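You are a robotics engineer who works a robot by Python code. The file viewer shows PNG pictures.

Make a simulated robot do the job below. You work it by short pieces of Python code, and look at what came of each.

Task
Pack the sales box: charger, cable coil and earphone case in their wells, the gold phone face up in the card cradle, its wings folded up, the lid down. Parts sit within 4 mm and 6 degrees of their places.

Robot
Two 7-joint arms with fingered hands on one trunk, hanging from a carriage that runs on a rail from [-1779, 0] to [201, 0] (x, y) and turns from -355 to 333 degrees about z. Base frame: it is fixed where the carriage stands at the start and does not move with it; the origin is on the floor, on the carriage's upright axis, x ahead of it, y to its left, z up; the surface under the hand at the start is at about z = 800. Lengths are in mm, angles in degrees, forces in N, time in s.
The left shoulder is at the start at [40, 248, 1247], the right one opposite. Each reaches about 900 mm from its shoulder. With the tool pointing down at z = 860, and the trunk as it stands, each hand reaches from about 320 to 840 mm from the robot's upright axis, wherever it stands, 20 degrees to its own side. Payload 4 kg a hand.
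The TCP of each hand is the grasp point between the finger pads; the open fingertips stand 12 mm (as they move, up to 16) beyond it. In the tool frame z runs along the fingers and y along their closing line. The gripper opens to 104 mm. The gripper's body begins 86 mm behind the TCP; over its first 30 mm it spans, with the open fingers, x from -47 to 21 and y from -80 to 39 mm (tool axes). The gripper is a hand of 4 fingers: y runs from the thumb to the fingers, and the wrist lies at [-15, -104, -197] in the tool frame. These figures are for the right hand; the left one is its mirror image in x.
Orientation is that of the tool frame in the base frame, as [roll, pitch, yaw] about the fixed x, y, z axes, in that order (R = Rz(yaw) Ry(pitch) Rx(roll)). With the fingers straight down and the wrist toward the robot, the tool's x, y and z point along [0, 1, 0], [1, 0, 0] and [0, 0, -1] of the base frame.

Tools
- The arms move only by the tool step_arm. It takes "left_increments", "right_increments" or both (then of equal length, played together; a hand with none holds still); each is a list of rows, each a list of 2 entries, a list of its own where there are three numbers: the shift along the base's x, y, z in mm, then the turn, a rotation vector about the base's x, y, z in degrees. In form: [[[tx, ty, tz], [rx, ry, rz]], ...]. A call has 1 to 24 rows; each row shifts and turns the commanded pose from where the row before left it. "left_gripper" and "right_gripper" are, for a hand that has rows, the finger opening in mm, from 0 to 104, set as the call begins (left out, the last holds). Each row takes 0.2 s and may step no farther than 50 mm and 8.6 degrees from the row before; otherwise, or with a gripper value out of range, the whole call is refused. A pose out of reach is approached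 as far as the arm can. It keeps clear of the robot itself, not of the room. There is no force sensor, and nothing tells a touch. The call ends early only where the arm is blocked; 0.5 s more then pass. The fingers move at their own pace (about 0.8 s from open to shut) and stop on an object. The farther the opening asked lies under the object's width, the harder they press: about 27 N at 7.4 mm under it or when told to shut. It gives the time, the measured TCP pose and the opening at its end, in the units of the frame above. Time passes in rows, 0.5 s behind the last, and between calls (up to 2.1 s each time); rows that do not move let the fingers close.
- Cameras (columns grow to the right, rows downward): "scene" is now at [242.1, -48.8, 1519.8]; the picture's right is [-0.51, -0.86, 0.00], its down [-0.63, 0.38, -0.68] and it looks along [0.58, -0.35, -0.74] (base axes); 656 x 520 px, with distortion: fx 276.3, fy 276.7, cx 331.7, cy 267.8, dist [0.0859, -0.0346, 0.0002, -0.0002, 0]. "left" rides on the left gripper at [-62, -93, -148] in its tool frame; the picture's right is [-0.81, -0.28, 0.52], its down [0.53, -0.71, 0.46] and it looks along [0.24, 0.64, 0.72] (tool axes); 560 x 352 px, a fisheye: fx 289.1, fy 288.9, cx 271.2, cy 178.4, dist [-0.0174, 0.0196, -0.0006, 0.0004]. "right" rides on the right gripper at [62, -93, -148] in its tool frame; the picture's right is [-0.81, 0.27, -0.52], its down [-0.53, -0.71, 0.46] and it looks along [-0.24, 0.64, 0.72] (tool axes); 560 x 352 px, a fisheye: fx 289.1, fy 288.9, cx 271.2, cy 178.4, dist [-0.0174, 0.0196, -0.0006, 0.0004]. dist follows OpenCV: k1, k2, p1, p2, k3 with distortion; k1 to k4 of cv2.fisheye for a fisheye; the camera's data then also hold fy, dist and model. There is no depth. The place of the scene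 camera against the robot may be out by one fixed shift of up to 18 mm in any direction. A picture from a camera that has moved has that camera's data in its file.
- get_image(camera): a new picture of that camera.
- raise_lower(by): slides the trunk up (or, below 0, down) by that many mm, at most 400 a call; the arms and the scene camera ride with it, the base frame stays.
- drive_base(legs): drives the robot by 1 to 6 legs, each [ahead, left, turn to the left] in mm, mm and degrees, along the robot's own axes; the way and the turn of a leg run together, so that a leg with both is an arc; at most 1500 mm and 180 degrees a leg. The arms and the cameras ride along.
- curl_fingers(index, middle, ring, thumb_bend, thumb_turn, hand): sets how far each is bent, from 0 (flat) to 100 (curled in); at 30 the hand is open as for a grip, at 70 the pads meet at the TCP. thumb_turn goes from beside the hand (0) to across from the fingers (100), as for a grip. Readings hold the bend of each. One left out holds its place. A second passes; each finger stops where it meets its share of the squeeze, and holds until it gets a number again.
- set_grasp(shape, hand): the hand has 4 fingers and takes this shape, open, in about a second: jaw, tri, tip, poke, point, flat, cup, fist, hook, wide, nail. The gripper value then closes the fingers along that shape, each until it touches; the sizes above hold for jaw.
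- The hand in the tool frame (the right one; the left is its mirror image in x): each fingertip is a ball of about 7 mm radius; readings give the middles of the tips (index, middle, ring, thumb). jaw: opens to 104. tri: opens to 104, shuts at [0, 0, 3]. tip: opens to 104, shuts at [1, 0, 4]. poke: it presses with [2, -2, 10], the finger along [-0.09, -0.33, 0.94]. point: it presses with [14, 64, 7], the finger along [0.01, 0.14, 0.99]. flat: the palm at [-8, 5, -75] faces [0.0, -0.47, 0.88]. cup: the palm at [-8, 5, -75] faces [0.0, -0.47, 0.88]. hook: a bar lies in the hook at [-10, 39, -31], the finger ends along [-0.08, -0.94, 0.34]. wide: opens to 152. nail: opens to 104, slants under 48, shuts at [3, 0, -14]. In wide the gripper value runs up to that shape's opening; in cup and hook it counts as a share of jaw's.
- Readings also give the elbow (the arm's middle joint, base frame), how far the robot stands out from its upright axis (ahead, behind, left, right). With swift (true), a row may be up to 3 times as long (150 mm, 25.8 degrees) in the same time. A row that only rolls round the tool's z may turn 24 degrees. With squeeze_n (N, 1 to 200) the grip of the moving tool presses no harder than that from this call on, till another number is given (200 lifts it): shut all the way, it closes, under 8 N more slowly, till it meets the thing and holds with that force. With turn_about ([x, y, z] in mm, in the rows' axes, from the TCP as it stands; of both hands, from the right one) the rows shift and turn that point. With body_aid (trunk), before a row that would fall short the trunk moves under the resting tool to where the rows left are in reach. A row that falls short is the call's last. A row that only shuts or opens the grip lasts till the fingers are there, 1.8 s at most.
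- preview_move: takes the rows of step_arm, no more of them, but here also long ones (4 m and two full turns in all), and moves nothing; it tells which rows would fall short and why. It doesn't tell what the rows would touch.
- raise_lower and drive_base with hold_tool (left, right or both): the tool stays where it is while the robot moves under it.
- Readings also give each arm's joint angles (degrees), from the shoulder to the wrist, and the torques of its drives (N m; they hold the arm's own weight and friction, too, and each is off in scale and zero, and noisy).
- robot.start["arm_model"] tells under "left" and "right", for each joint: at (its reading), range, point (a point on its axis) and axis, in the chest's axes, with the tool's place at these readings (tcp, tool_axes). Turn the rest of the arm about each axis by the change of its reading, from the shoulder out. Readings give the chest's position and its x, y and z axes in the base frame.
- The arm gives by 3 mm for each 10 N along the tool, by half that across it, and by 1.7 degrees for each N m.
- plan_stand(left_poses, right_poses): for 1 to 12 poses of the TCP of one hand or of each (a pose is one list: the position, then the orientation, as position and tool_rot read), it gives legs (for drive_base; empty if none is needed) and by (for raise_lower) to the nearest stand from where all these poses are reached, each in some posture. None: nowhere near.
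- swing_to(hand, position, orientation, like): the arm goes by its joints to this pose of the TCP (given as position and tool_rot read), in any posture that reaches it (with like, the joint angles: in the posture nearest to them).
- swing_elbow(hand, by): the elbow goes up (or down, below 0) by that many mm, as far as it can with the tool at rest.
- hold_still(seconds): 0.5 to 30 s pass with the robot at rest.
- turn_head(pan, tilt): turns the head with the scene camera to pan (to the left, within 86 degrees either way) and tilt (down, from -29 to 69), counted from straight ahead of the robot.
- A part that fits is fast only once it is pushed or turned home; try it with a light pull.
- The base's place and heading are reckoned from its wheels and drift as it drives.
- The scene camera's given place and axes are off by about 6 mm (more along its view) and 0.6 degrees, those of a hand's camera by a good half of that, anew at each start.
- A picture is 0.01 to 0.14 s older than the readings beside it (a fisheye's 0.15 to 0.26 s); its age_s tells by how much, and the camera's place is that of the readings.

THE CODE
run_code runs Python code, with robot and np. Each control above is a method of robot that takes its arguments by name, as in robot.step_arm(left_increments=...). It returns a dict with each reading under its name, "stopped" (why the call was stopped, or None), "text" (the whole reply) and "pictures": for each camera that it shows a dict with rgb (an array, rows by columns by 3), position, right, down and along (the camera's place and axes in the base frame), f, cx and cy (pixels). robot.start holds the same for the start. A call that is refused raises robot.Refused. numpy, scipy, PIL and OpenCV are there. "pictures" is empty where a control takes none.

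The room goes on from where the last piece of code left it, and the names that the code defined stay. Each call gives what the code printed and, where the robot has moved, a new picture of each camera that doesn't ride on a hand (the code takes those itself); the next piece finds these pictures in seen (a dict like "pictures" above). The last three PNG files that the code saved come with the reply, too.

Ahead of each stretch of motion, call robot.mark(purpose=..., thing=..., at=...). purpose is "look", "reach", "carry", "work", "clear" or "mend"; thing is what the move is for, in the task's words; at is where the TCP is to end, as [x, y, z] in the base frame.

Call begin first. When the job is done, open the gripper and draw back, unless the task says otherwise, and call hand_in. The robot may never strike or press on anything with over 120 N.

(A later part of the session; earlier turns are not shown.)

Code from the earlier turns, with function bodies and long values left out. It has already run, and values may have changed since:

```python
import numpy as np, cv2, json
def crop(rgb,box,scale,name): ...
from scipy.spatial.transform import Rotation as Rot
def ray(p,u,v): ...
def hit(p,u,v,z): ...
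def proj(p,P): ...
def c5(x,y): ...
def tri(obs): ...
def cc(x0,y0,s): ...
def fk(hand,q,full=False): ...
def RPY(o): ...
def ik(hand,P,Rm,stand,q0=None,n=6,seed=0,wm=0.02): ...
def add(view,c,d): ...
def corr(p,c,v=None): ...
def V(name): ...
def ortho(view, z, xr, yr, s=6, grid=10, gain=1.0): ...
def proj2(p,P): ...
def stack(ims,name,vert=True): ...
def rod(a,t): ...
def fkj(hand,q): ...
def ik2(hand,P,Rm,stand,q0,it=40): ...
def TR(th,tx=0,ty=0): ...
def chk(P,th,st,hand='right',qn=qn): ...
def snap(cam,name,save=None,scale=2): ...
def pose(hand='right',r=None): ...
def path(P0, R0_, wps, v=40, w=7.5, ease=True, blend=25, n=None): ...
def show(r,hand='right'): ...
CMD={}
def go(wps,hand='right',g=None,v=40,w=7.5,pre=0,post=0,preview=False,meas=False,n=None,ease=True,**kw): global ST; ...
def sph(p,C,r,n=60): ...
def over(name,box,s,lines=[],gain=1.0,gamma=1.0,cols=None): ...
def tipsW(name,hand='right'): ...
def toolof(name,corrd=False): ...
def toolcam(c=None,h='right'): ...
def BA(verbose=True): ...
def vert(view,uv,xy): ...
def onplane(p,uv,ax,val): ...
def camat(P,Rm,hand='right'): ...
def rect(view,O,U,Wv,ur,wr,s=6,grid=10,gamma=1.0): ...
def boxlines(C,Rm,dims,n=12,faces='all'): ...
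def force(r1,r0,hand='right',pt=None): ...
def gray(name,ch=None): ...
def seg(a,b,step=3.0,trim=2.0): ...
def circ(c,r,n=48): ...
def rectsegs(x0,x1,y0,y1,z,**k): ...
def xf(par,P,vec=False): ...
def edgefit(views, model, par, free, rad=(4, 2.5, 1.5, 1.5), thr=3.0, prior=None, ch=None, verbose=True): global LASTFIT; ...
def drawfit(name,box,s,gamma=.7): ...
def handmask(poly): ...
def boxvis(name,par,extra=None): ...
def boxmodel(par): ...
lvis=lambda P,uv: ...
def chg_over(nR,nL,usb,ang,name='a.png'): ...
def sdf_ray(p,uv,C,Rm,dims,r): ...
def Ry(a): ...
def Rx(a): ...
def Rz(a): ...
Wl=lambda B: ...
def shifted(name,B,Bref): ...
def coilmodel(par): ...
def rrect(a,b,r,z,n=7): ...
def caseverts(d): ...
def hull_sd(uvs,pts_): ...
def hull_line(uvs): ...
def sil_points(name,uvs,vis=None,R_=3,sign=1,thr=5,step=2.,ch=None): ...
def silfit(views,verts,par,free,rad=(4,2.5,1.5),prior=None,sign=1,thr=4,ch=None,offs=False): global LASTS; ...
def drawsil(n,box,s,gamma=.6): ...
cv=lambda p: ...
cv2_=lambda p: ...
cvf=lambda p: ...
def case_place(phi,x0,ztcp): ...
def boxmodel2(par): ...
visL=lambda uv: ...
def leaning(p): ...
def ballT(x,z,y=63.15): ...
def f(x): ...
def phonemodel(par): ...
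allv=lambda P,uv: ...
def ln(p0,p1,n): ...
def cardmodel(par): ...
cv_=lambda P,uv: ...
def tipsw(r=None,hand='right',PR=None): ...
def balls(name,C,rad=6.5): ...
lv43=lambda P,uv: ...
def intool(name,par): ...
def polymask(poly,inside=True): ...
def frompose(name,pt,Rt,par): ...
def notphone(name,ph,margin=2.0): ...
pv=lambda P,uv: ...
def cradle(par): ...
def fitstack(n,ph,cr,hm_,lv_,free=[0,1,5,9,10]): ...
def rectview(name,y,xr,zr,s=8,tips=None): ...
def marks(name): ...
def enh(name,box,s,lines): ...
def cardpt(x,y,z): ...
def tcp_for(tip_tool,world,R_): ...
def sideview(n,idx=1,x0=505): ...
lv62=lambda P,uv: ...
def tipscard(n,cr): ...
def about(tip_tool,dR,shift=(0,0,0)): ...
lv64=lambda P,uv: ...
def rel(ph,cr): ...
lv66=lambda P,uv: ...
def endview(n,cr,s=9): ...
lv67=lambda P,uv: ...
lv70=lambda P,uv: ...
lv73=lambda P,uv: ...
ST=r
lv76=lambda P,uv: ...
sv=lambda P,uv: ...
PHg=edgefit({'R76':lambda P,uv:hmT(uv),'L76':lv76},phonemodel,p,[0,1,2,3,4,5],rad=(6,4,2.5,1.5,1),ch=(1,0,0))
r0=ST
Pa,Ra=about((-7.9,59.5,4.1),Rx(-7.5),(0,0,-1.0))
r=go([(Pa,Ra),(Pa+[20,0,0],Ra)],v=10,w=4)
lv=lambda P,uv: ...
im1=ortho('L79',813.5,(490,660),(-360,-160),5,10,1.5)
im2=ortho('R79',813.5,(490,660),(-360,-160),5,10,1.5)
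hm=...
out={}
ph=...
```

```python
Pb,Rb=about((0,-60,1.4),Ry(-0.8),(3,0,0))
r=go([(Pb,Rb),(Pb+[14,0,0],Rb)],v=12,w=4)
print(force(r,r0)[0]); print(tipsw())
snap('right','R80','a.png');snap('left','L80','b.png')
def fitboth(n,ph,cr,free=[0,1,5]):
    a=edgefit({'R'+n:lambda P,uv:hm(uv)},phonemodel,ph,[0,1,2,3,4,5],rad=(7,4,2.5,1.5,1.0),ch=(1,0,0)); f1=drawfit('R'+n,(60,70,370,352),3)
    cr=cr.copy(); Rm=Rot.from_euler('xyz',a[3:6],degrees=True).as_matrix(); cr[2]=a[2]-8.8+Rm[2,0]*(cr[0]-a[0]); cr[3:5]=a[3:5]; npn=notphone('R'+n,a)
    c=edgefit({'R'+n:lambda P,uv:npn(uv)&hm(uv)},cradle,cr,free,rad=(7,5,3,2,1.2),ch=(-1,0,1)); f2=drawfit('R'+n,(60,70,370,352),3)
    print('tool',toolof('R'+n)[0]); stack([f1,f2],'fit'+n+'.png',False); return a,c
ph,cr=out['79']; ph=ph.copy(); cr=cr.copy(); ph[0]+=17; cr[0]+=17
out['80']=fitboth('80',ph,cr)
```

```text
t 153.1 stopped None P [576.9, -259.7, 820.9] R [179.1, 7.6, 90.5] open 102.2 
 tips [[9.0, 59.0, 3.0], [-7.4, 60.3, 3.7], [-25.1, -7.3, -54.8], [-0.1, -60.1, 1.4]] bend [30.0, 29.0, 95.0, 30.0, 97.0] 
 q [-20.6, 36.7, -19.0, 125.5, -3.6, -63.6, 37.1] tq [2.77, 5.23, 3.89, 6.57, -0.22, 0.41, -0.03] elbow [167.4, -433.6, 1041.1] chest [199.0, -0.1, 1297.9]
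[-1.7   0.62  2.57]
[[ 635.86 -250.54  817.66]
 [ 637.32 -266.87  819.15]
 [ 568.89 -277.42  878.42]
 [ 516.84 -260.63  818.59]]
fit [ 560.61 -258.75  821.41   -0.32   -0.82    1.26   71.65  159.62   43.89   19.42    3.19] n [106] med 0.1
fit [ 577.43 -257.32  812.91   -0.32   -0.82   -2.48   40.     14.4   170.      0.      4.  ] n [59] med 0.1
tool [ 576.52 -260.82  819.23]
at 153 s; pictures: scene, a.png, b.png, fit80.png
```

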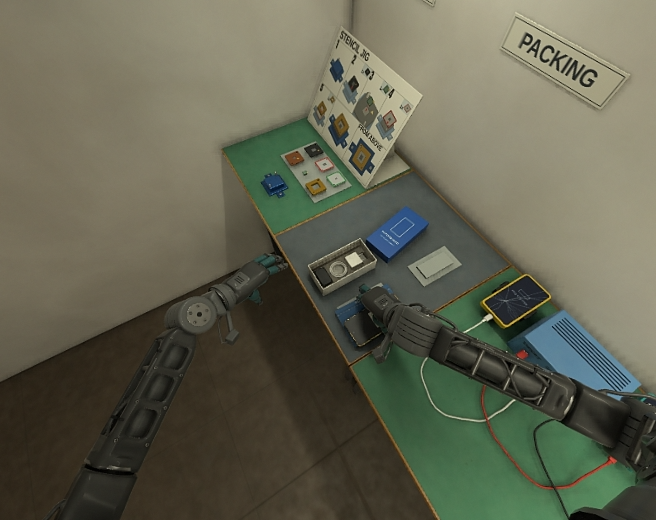

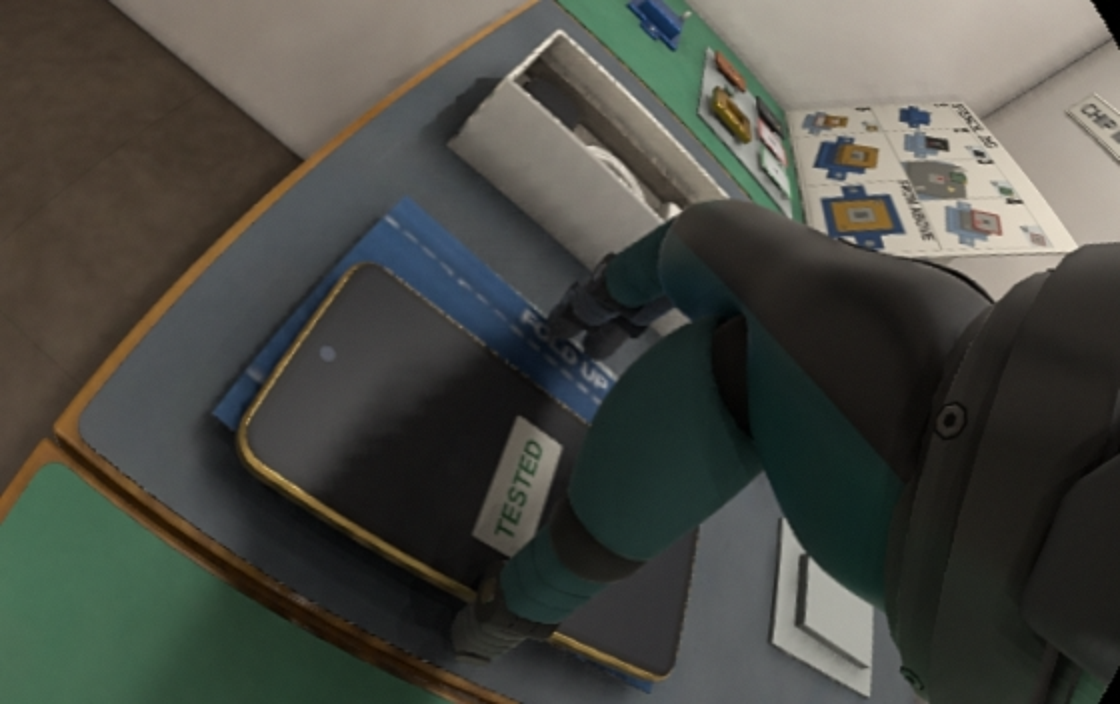

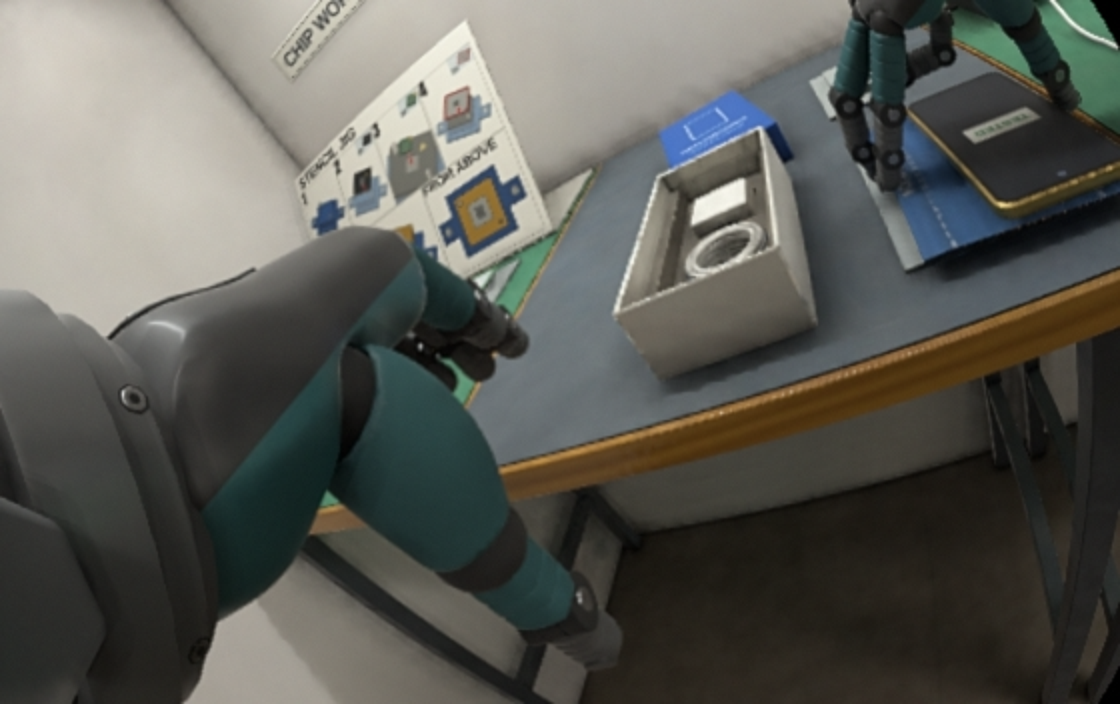

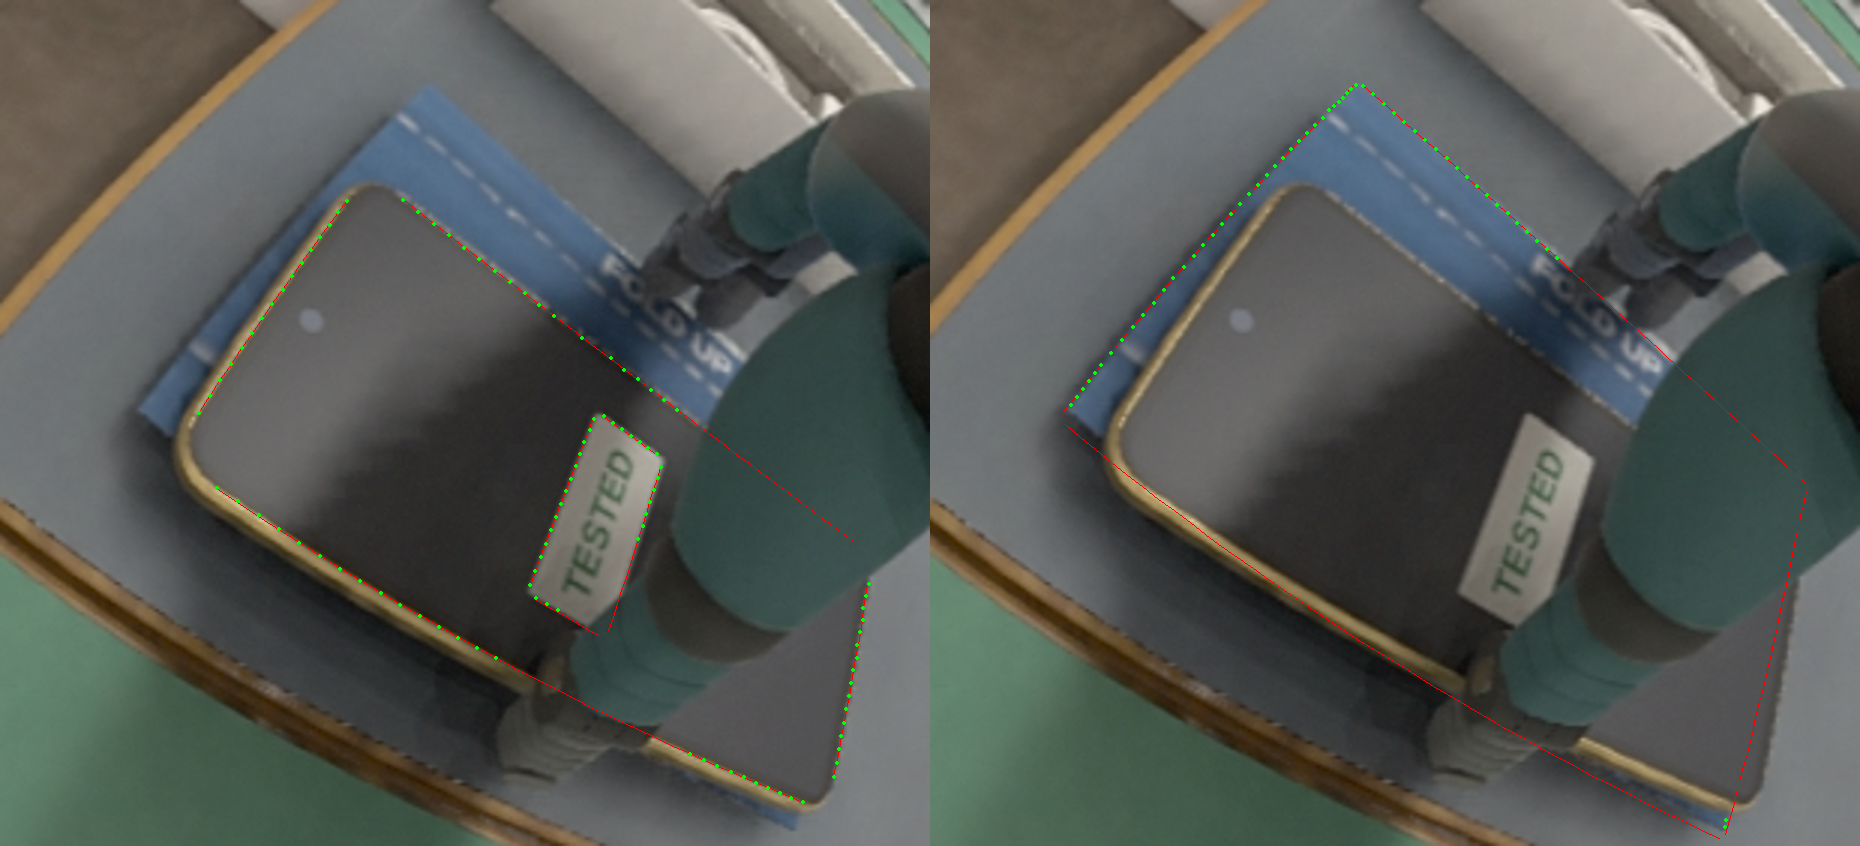

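```python
Pc,Rc_=about((0,-60,1.4),Ry(-0.9),(2,0,0))
r=go([(Pc,Rc_)],v=10,w=4)
r=go([(Pc+[16,0,0.3],Rc_)],g=90,v=14,w=4,squeeze_n=7)
print(force(r,r0)[0]); print(tipsw())
snap('right','R81');snap('left','L81','b.png')
ph,cr=out['80']; ph=ph.copy(); cr=cr.copy(); ph[0]+=24; cr[0]+=21
out['81']=fitboth('81',ph,cr)
```

```text
t 153.8 stopped None P [578.5, -258.9, 821.7] R [178.1, 7.3, 90.4] open 98.3 
 tips [[9.0, 59.0, 3.0], [-7.7, 59.0, 3.6], [-25.1, -7.3, -54.8], [0.1, -59.2, 1.8]] bend [30.0, 30.0, 95.0, 19.0, 97.0] 
 q [-20.9, 36.7, -18.8, 125.3, -4.4, -62.4, 37.5] tq [2.31, 4.54, 3.92, 7.75, -0.45, 0.54, 0.08] elbow [169.0, -433.7, 1037.8] chest [199.1, -0.1, 1297.9]
t 154.6 stopped None P [594.9, -259.4, 820.5] R [178.3, 7.4, 90.4] open 93.4 
 tips [[8.2, 49.4, 3.9], [-9.3, 53.2, 4.2], [-24.9, -6.4, -56.9], [0.9, -52.4, 3.0]] bend [36.0, 35.0, 96.0, 2.0, 98.0] 
 q [-17.8, 35.9, -19.4, 123.5, -2.9, -63.2, 36.3] tq [2.72, 5.15, 4.0, 6.93, -0.34, 0.57, 0.01] elbow [179.6, -428.7, 1032.2] chest [198.9, -0.1, 1298.0]
[-2.17  0.4   1.98]
[[ 644.34 -251.24  817.03]
 [ 648.27 -268.59  819.1 ]
 [ 586.94 -276.85  879.92]
 [ 542.61 -259.46  815.87]]
fit [ 585.86 -258.43  822.95   -0.37    0.06    1.2    71.65  159.62   43.89   19.42    3.19] n [110] med 0.1
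fit [ 620.34 -258.05  814.14   -0.37    0.06   -2.62   40.     14.4   170.      0.      4.  ] n [37] med 0.1
tool [ 595.01 -260.1   821.51]
at 155 s; pictures: scene, b.png, fit81.png
```

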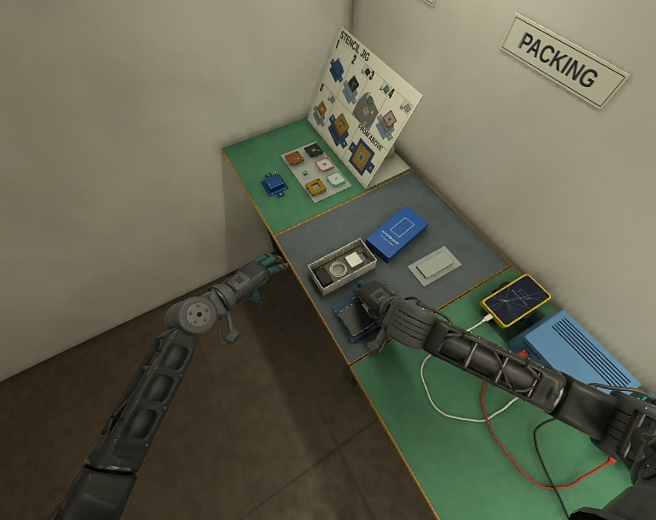

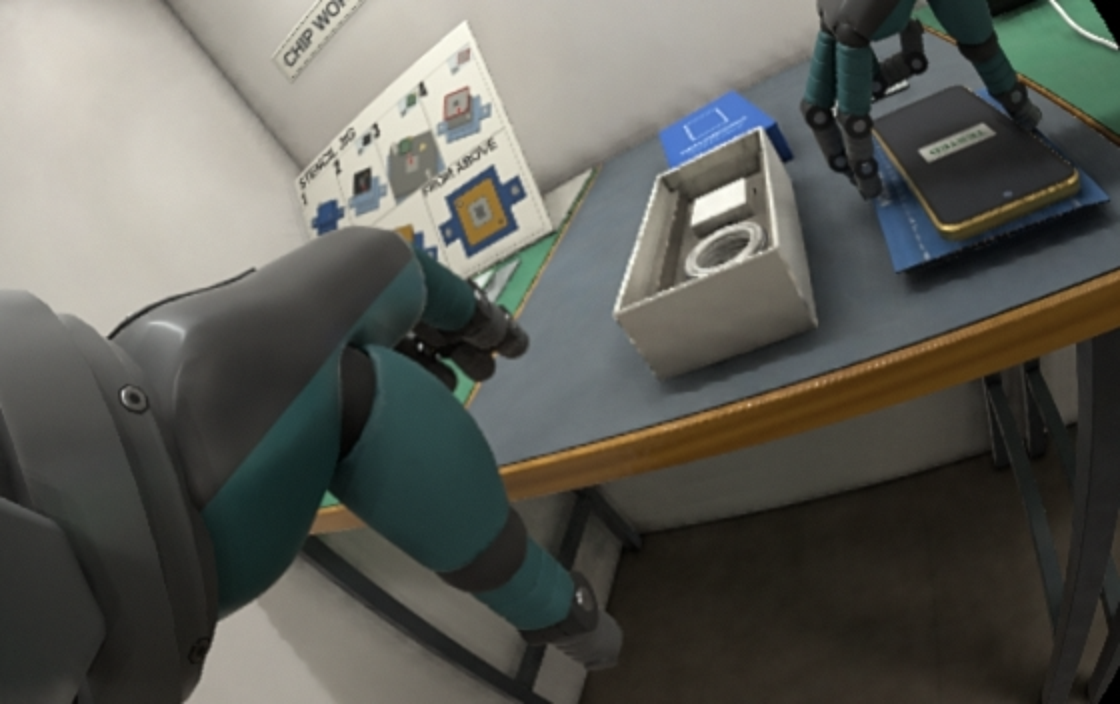

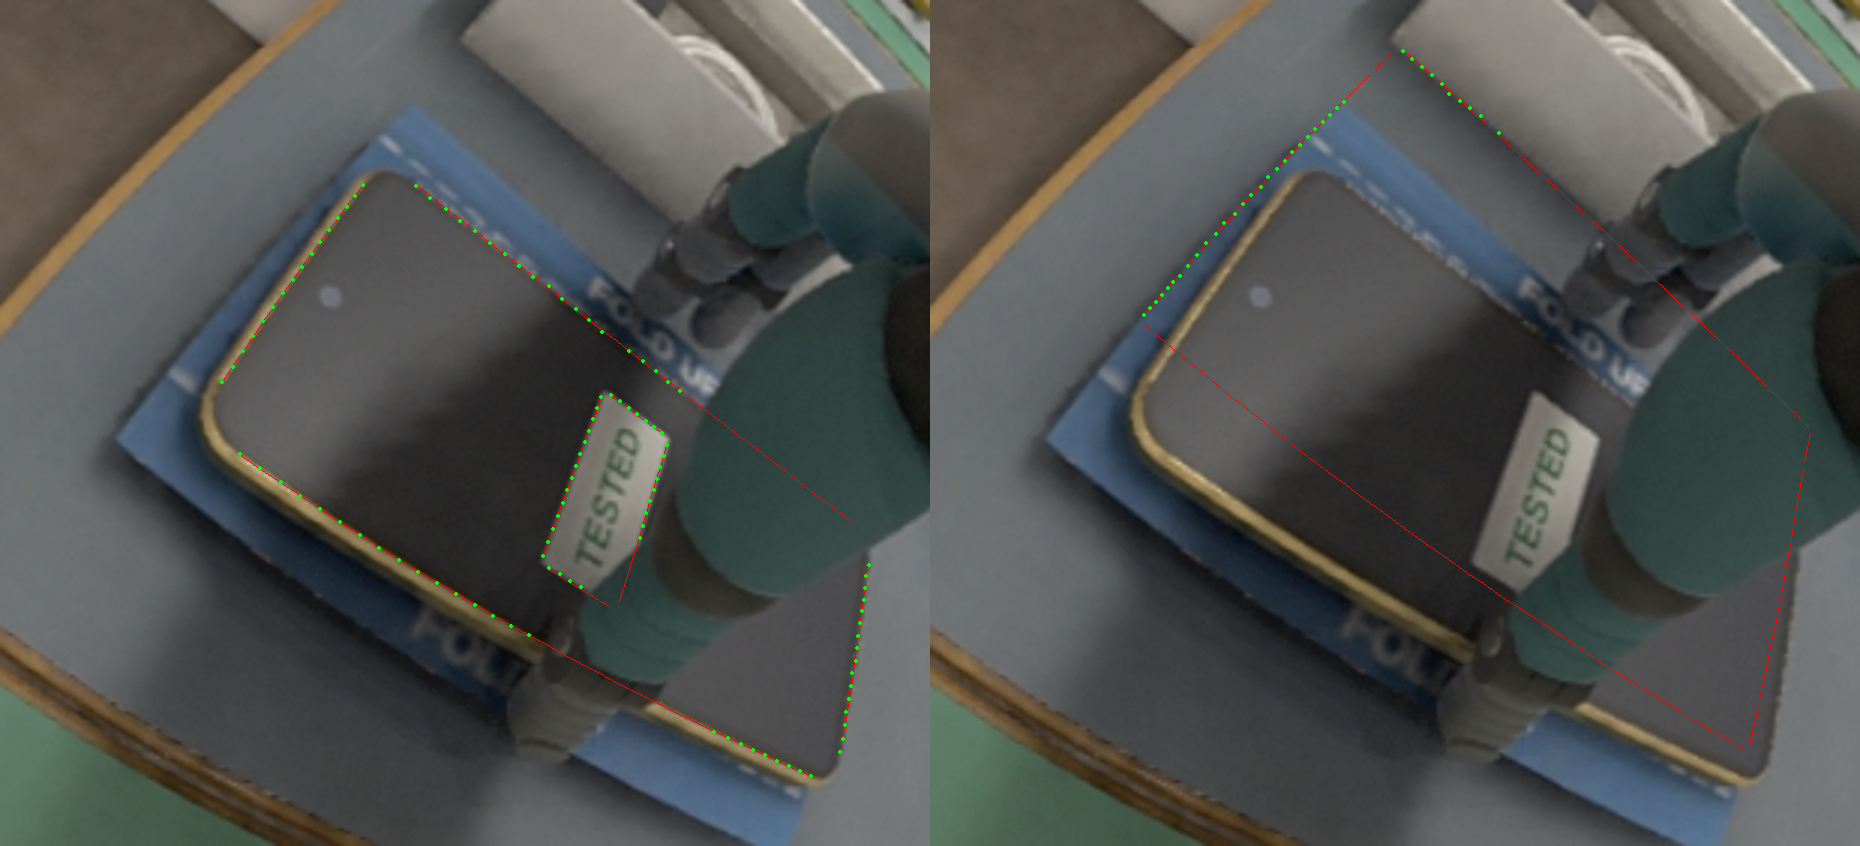

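```python
ph,cr=out['81']; ph=ph.copy(); cr=cr.copy(); cr[0]=584
out['81']=fitboth('81',ph,cr,[0,1,5,9,10])
```

```text
fit [ 585.85 -258.42  822.96   -0.37    0.07    1.21   71.65  159.62   43.89   19.42    3.19] n [110] med 0.11
fit [ 591.67 -256.72  814.16   -0.37    0.07   -2.69   40.     14.4   170.    -12.9    -2.88] n [96] med 0.1
tool [ 595.01 -260.1   821.51]
at 155 s; pictures: fit81.png
```

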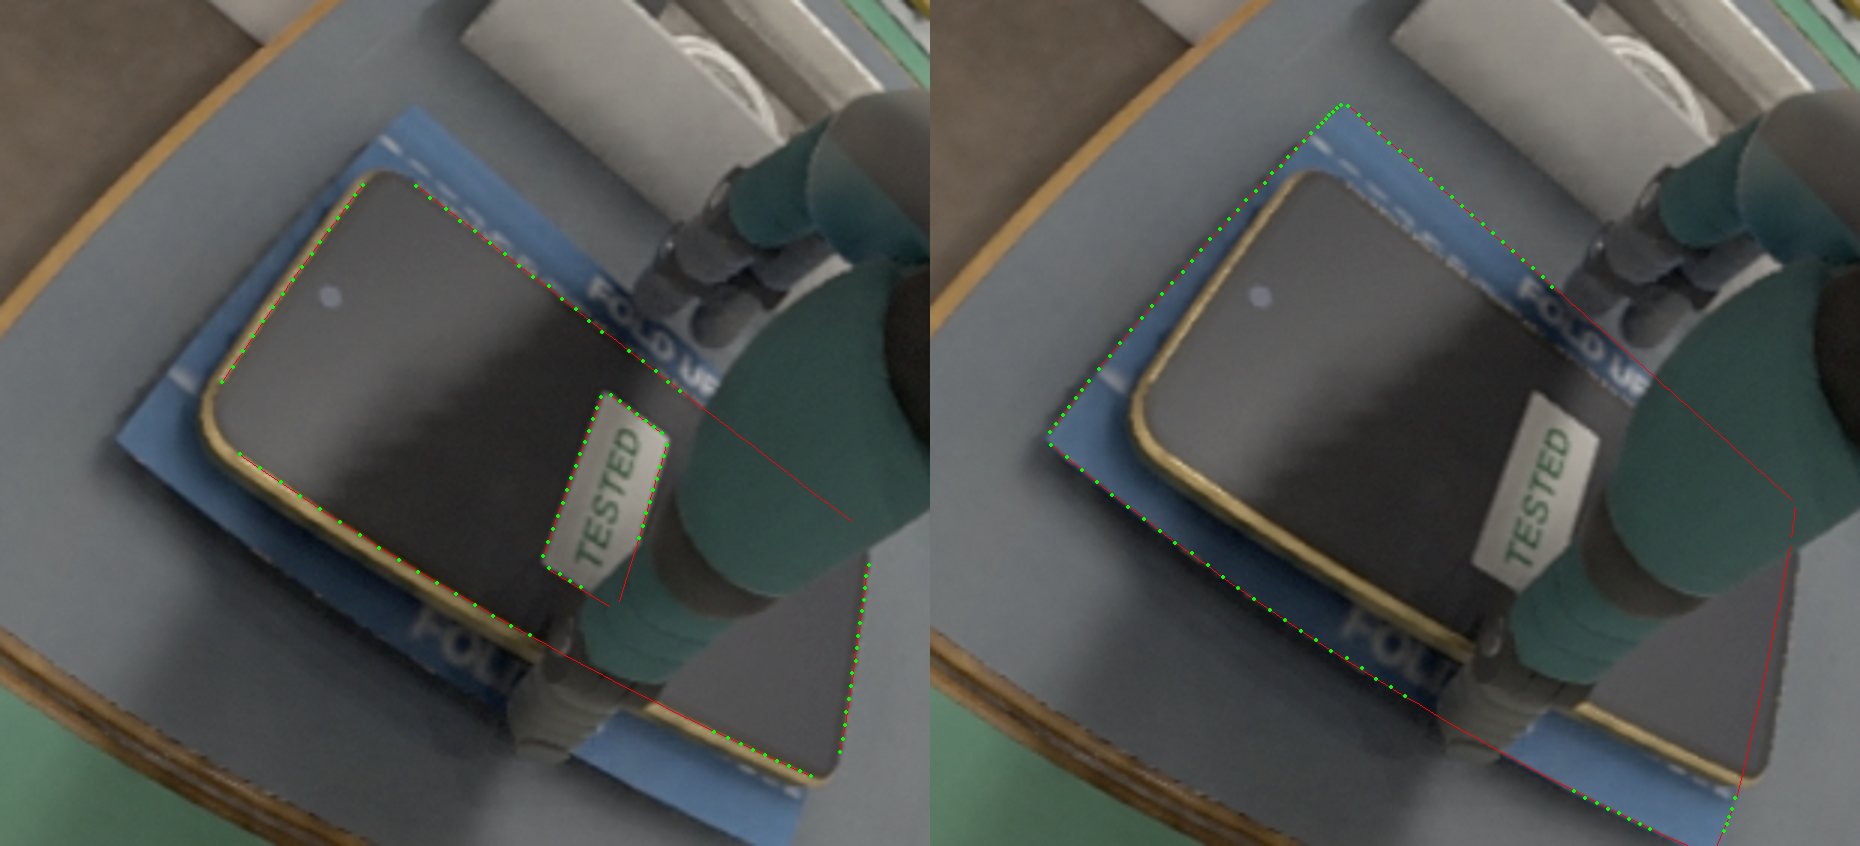

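```python
Rg=Ry(-1.3)@TR(1.2)
r=go([((594,-258.5,822.9),Rg)],v=15,w=4)
r=go(None,g=0,post=1,squeeze_n=14)
print(force(r,r0)[0]); print(tipsw())
snap('right','R82');snap('left','L82','b.png')
ph,cr=out['81']; ph=ph.copy(); cr=cr.copy(); ph[0]=593; cr[0]=595; cr[9]=-3
out['82']=fitboth('82',ph,cr,[0,1,5,9,10]); print(rel(*out['82']))
```

```text
t 156.3 stopped None P [593.2, -259.5, 822.3] R [178.5, 0.2, 91.2] open 93.0 
 tips [[8.6, 52.2, 4.7], [-9.6, 51.2, 4.1], [-25.0, -6.6, -56.3], [-0.2, -55.5, 3.0]] bend [35.0, 35.0, 95.0, 33.0, 98.0] 
 q [-20.1, 38.7, -15.5, 123.6, 6.7, -57.5, 36.2] tq [2.9, 5.79, 4.63, 7.52, -0.38, 0.73, 0.02] elbow [175.4, -446.0, 1046.1] chest [199.1, -0.0, 1297.9]
t 157.8 stopped None P [593.1, -259.7, 822.5] R [178.5, 0.2, 91.2] open 71.7 
 tips [[7.9, 42.0, 4.1], [-9.0, 42.1, 4.8], [-25.0, -6.9, -57.9], [0.0, -43.1, 3.0]] bend [43.0, 43.0, 96.0, 42.0, 99.0] 
 q [-20.1, 38.7, -15.5, 123.7, 6.7, -57.6, 36.2] tq [3.27, 5.99, 4.44, 7.37, -0.29, 0.7, 0.0] elbow [175.4, -446.0, 1046.1] chest [199.0, -0.0, 1297.9]
[-2.18  0.32  0.73]
[[ 635.02 -250.93  819.47]
 [ 635.49 -267.83  818.84]
 [ 585.21 -284.67  880.29]
 [ 550.1  -260.62  818.37]]
fit [ 590.64 -258.39  822.28   -0.27   -0.01    1.11   71.65  159.62   43.89   19.42    3.19] n [109] med 0.1
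fit [ 594.61 -256.8   813.48   -0.27   -0.01   -2.52   40.     14.4   170.     -8.62   -1.41] n [105] med 0.1
tool [ 592.16 -260.39  822.67]
(array([-3.9, -1.8,  8.8]), np.float64(3.6))
at 158 s; pictures: scene, b.png, fit82.png
```

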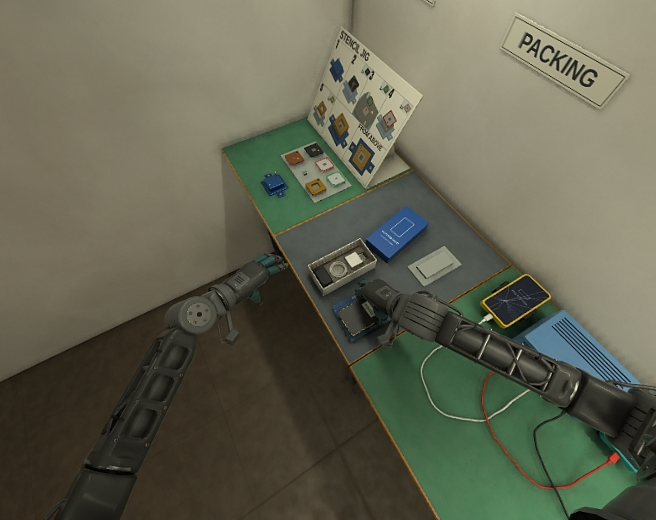

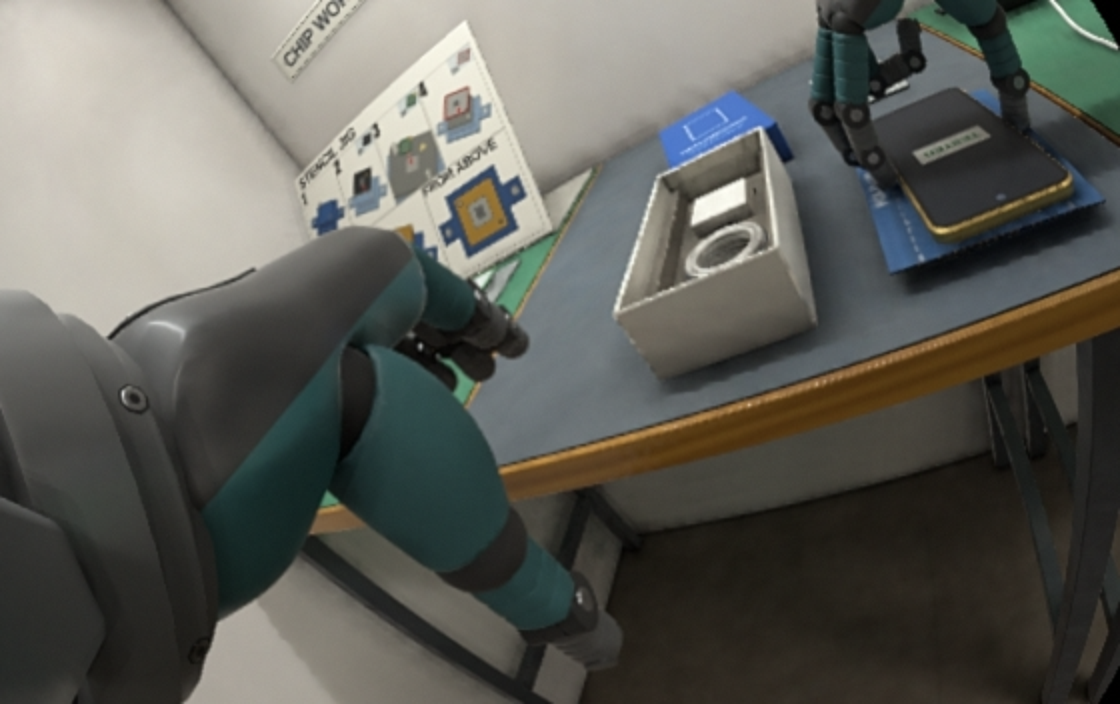

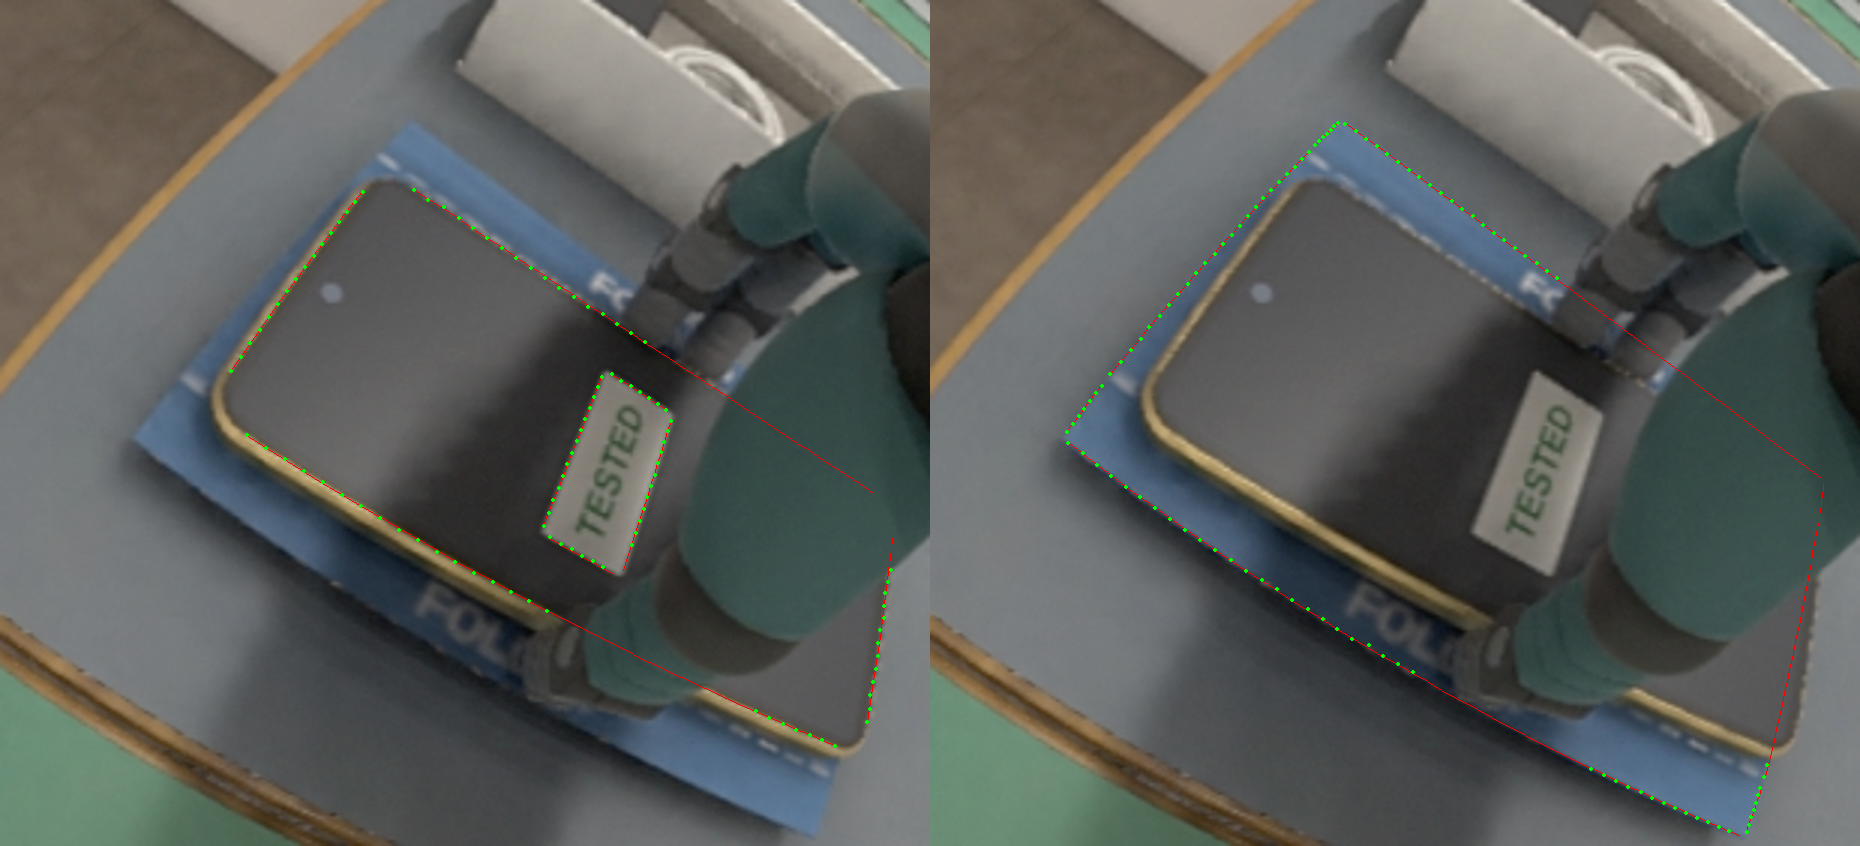

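```python
ph,cr=out['82']
P0,R0_=CMD['right']; Pt,Rt_=toolof('R82')
pin=Rt_.T@(ph[:3]-Pt); print('phone in tool',pin)
d=np.r_[cr[:2]-ph[:2],0]
Pn,Rn=about(pin,Rz(-3.6),d+[0,0,3.5])
r=go([(P0+[0,0,3],R0_),(Pn,Rn)],v=10,w=3)
snap('right','R83');snap('left','L83','b.png')
def fit2(n,ph,cr,free=[0,1,5,9,10],cz=None,box=(60,70,370,352)):
    a=edgefit({'R'+n:lambda P,uv:hm(uv)},phonemodel,ph,[0,1,2,3,4,5],rad=(7,4,2.5,1.5,1.0),ch=(1,0,0)); f1=drawfit('R'+n,box,3)
    npn=notphone('R'+n,a)
    c=edgefit({'R'+n:lambda P,uv:npn(uv)&hm(uv)},cradle,cr,free,rad=(5,3,2,1.2),ch=(-1,0,1)); f2=drawfit('R'+n,box,3)
    print('tool',toolof('R'+n)[0]); stack([f1,f2],'fit'+n+'.png',False); return a,c
ph=ph.copy(); ph[:2]=cr[:2]; ph[2]+=3.5; ph[5]-=3.6; cr=cr.copy(); cr[9:11]=0
out['83']=fit2('83',ph,cr,[0,1,2,5,9,10]); print(rel(*out['83']))
```

```text
phone in tool [ 2.03 -1.49  0.35]
t 158.9 stopped None P [596.7, -258.9, 825.4] R [178.8, 0.2, 87.8] open 70.2 
 tips [[7.9, 42.0, 4.1], [-9.0, 42.1, 4.8], [-25.1, -4.6, -65.0], [0.0, -43.1, 3.0]] bend [43.0, 43.0, 100.0, 43.0, 99.0] 
 q [-19.2, 36.4, -15.6, 123.7, 4.3, -60.4, 38.1] tq [4.08, 5.78, 4.84, 8.68, -0.32, 0.7, -0.01] elbow [175.7, -433.5, 1038.6] chest [199.0, -0.0, 1297.9]
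fit [ 596.43 -255.73  824.8    -0.42   -0.1    -2.28   71.65  159.62   43.89   19.42    3.19] n [110] med 0.1
fit [ 596.76 -256.9   813.52   -0.27   -0.01   -2.67   40.     14.4   170.     -2.04    0.17] n [83] med 0.1
tool [ 597.65 -257.86  825.17]
(array([-0.4,  1.1, 11.3]), np.float64(0.4))
at 159 s; pictures: scene, b.png, fit83.png
```

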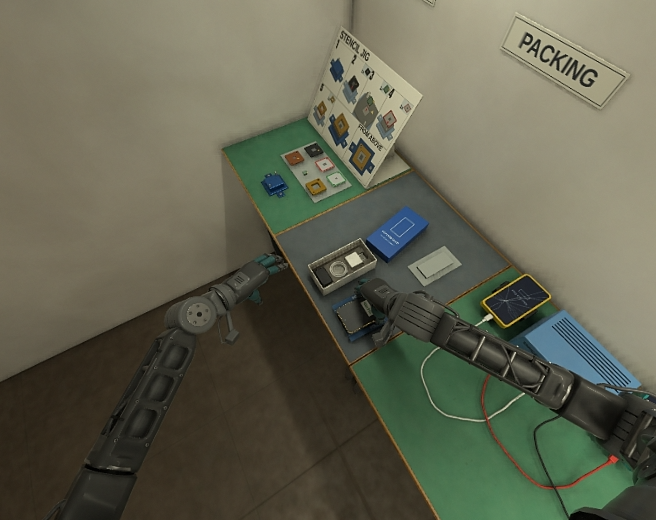

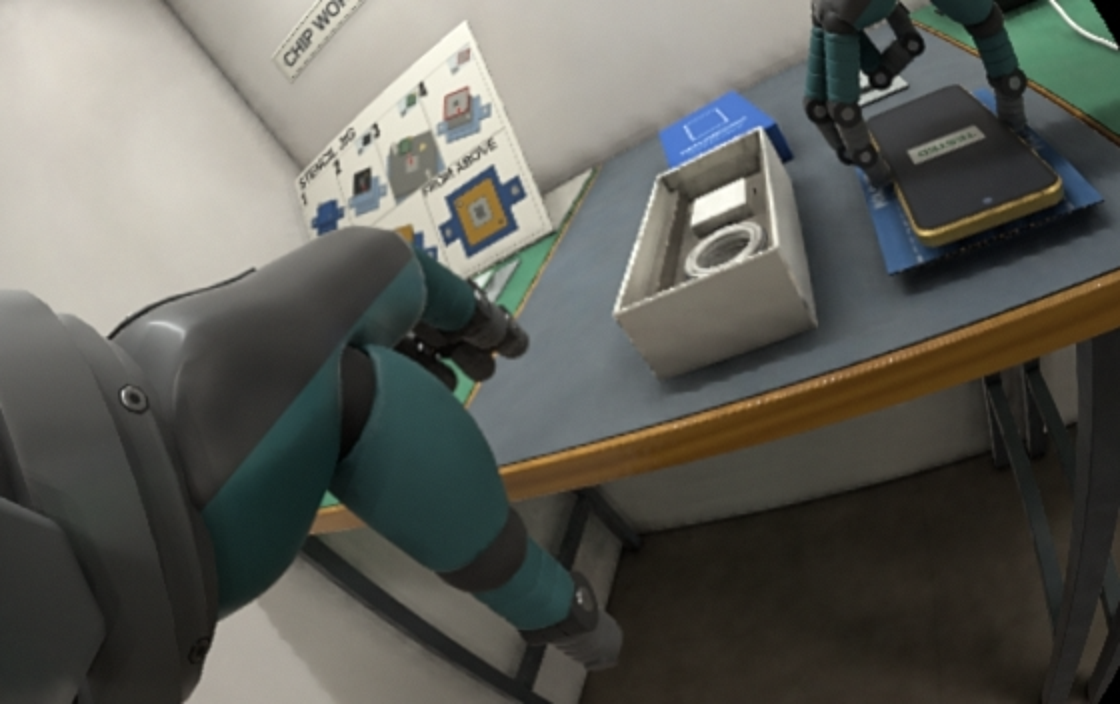

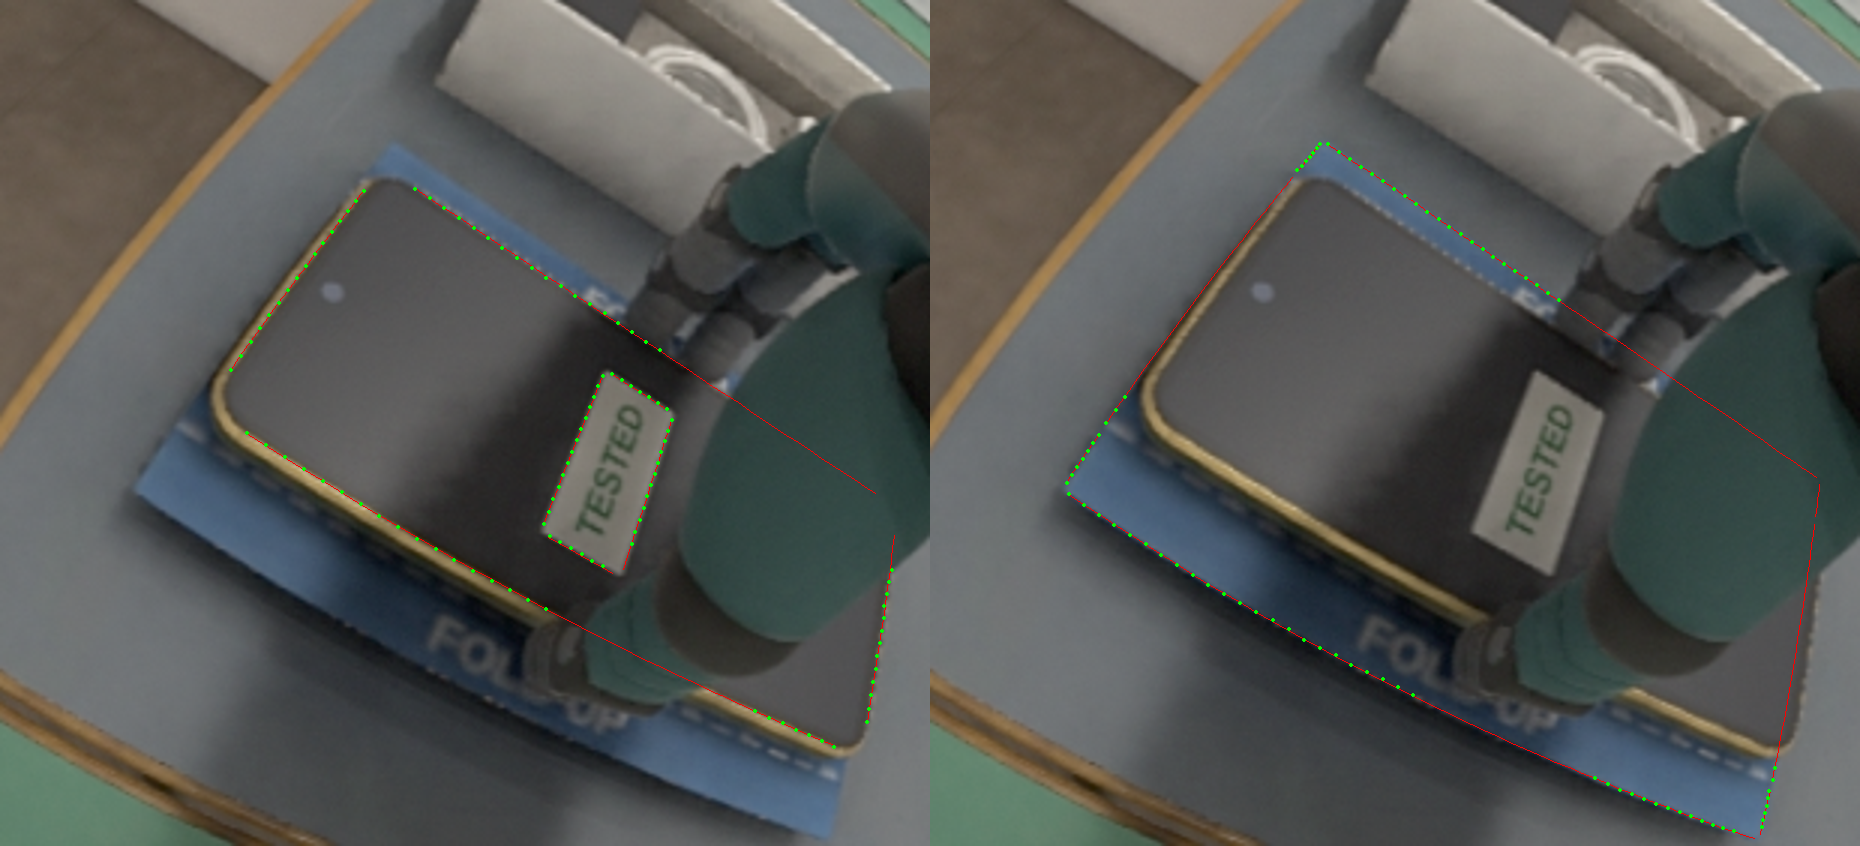

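```python
lv=lambda P,uv:~((uv[:,0]>400)&(uv[:,0]<450)&(uv[:,1]<97))&~((uv[:,0]>492)&(uv[:,0]<520)&(uv[:,1]<70))
def fitL(n,ph,cr,lv_,free=[0,1,5,9,10],dz=None,box=(390,20,560,150),s=6):
    b=edgefit({'L'+n:lv_},phonemodel,ph,[0,1,2,3,4,5],rad=(3,1.5,1.0),ch=(1,0,0))
    c0=cr.copy(); c0[:3]+=b[:3]-ph[:3]; c0[2]+=0.7; c0[1]+=1; c0[3:5]+=b[3:5]-ph[3:5]
    npl=notphone('L'+n,b); f1=drawfit('L'+n,box,s)
    d=edgefit({'L'+n:lambda P,uv:lv_(P,uv)&npl(uv)},cradle,c0,free,rad=(3,2,1.2),ch=(-1,0,1)); f2=drawfit('L'+n,box,s)
    stack([f1,f2],'fitL'+n+'.png',False); return b,d
b,d=fitL('83',*out['83'],lv); print(rel(b,d))
```

```text
fit [ 595.84 -259.13  822.55   -0.71   -0.13   -2.11   71.65  159.62   43.89   19.42    3.19] n [99] med 0.1
fit [ 596.62 -259.02  811.96   -0.57   -0.04   -2.59   40.     14.4   170.     -0.36   -0.77] n [88] med 0.2
(array([-0.8, -0.2, 10.6]), np.float64(0.5))
at 159 s; pictures: none, as the robot has not moved
```

```python
Pn,Rn=about(pin,Rz(-0.45),[0.6,-0.4,-2.4])
r=go([(Pn,Rn)],v=8,w=3)
snap('right','R84')
ph,cr=out['83']; ph=ph.copy(); ph[2]-=2.4; ph[0]+=.6
out['84']=fit2('84',ph,cr,[0,1,2,5,9,10]); print(rel(*out['84']))
```

```text
t 159.4 stopped None P [597.7, -258.9, 825.2] R [178.8, 0.1, 87.0] open 70.2 
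 tips [[7.9, 42.0, 4.1], [-9.0, 42.1, 4.8], [-25.1, -4.6, -65.0], [0.0, -43.1, 3.0]] bend [43.0, 43.0, 100.0, 43.0, 99.0] 
 q [-19.2, 35.8, -15.7, 123.4, 3.4, -60.4, 38.5] tq [3.94, 4.94, 4.22, 7.79, -0.41, 0.64, 0.07] elbow [172.8, -428.1, 1035.2] chest [199.0, -0.1, 1298.0]
fit [ 596.16 -255.22  822.45   -0.13    0.05   -3.13   71.65  159.62   43.89   19.42    3.19] n [108] med 0.11
fit [ 596.22 -255.12  812.88   -0.27   -0.01   -3.21   40.     14.4   170.     -5.78    2.36] n [104] med 0.12
tool [ 597.36 -257.33  822.83]
(array([-0.1, -0.1,  9.6]), np.float64(0.1))
at 159 s; pictures: scene, fit84.png
```

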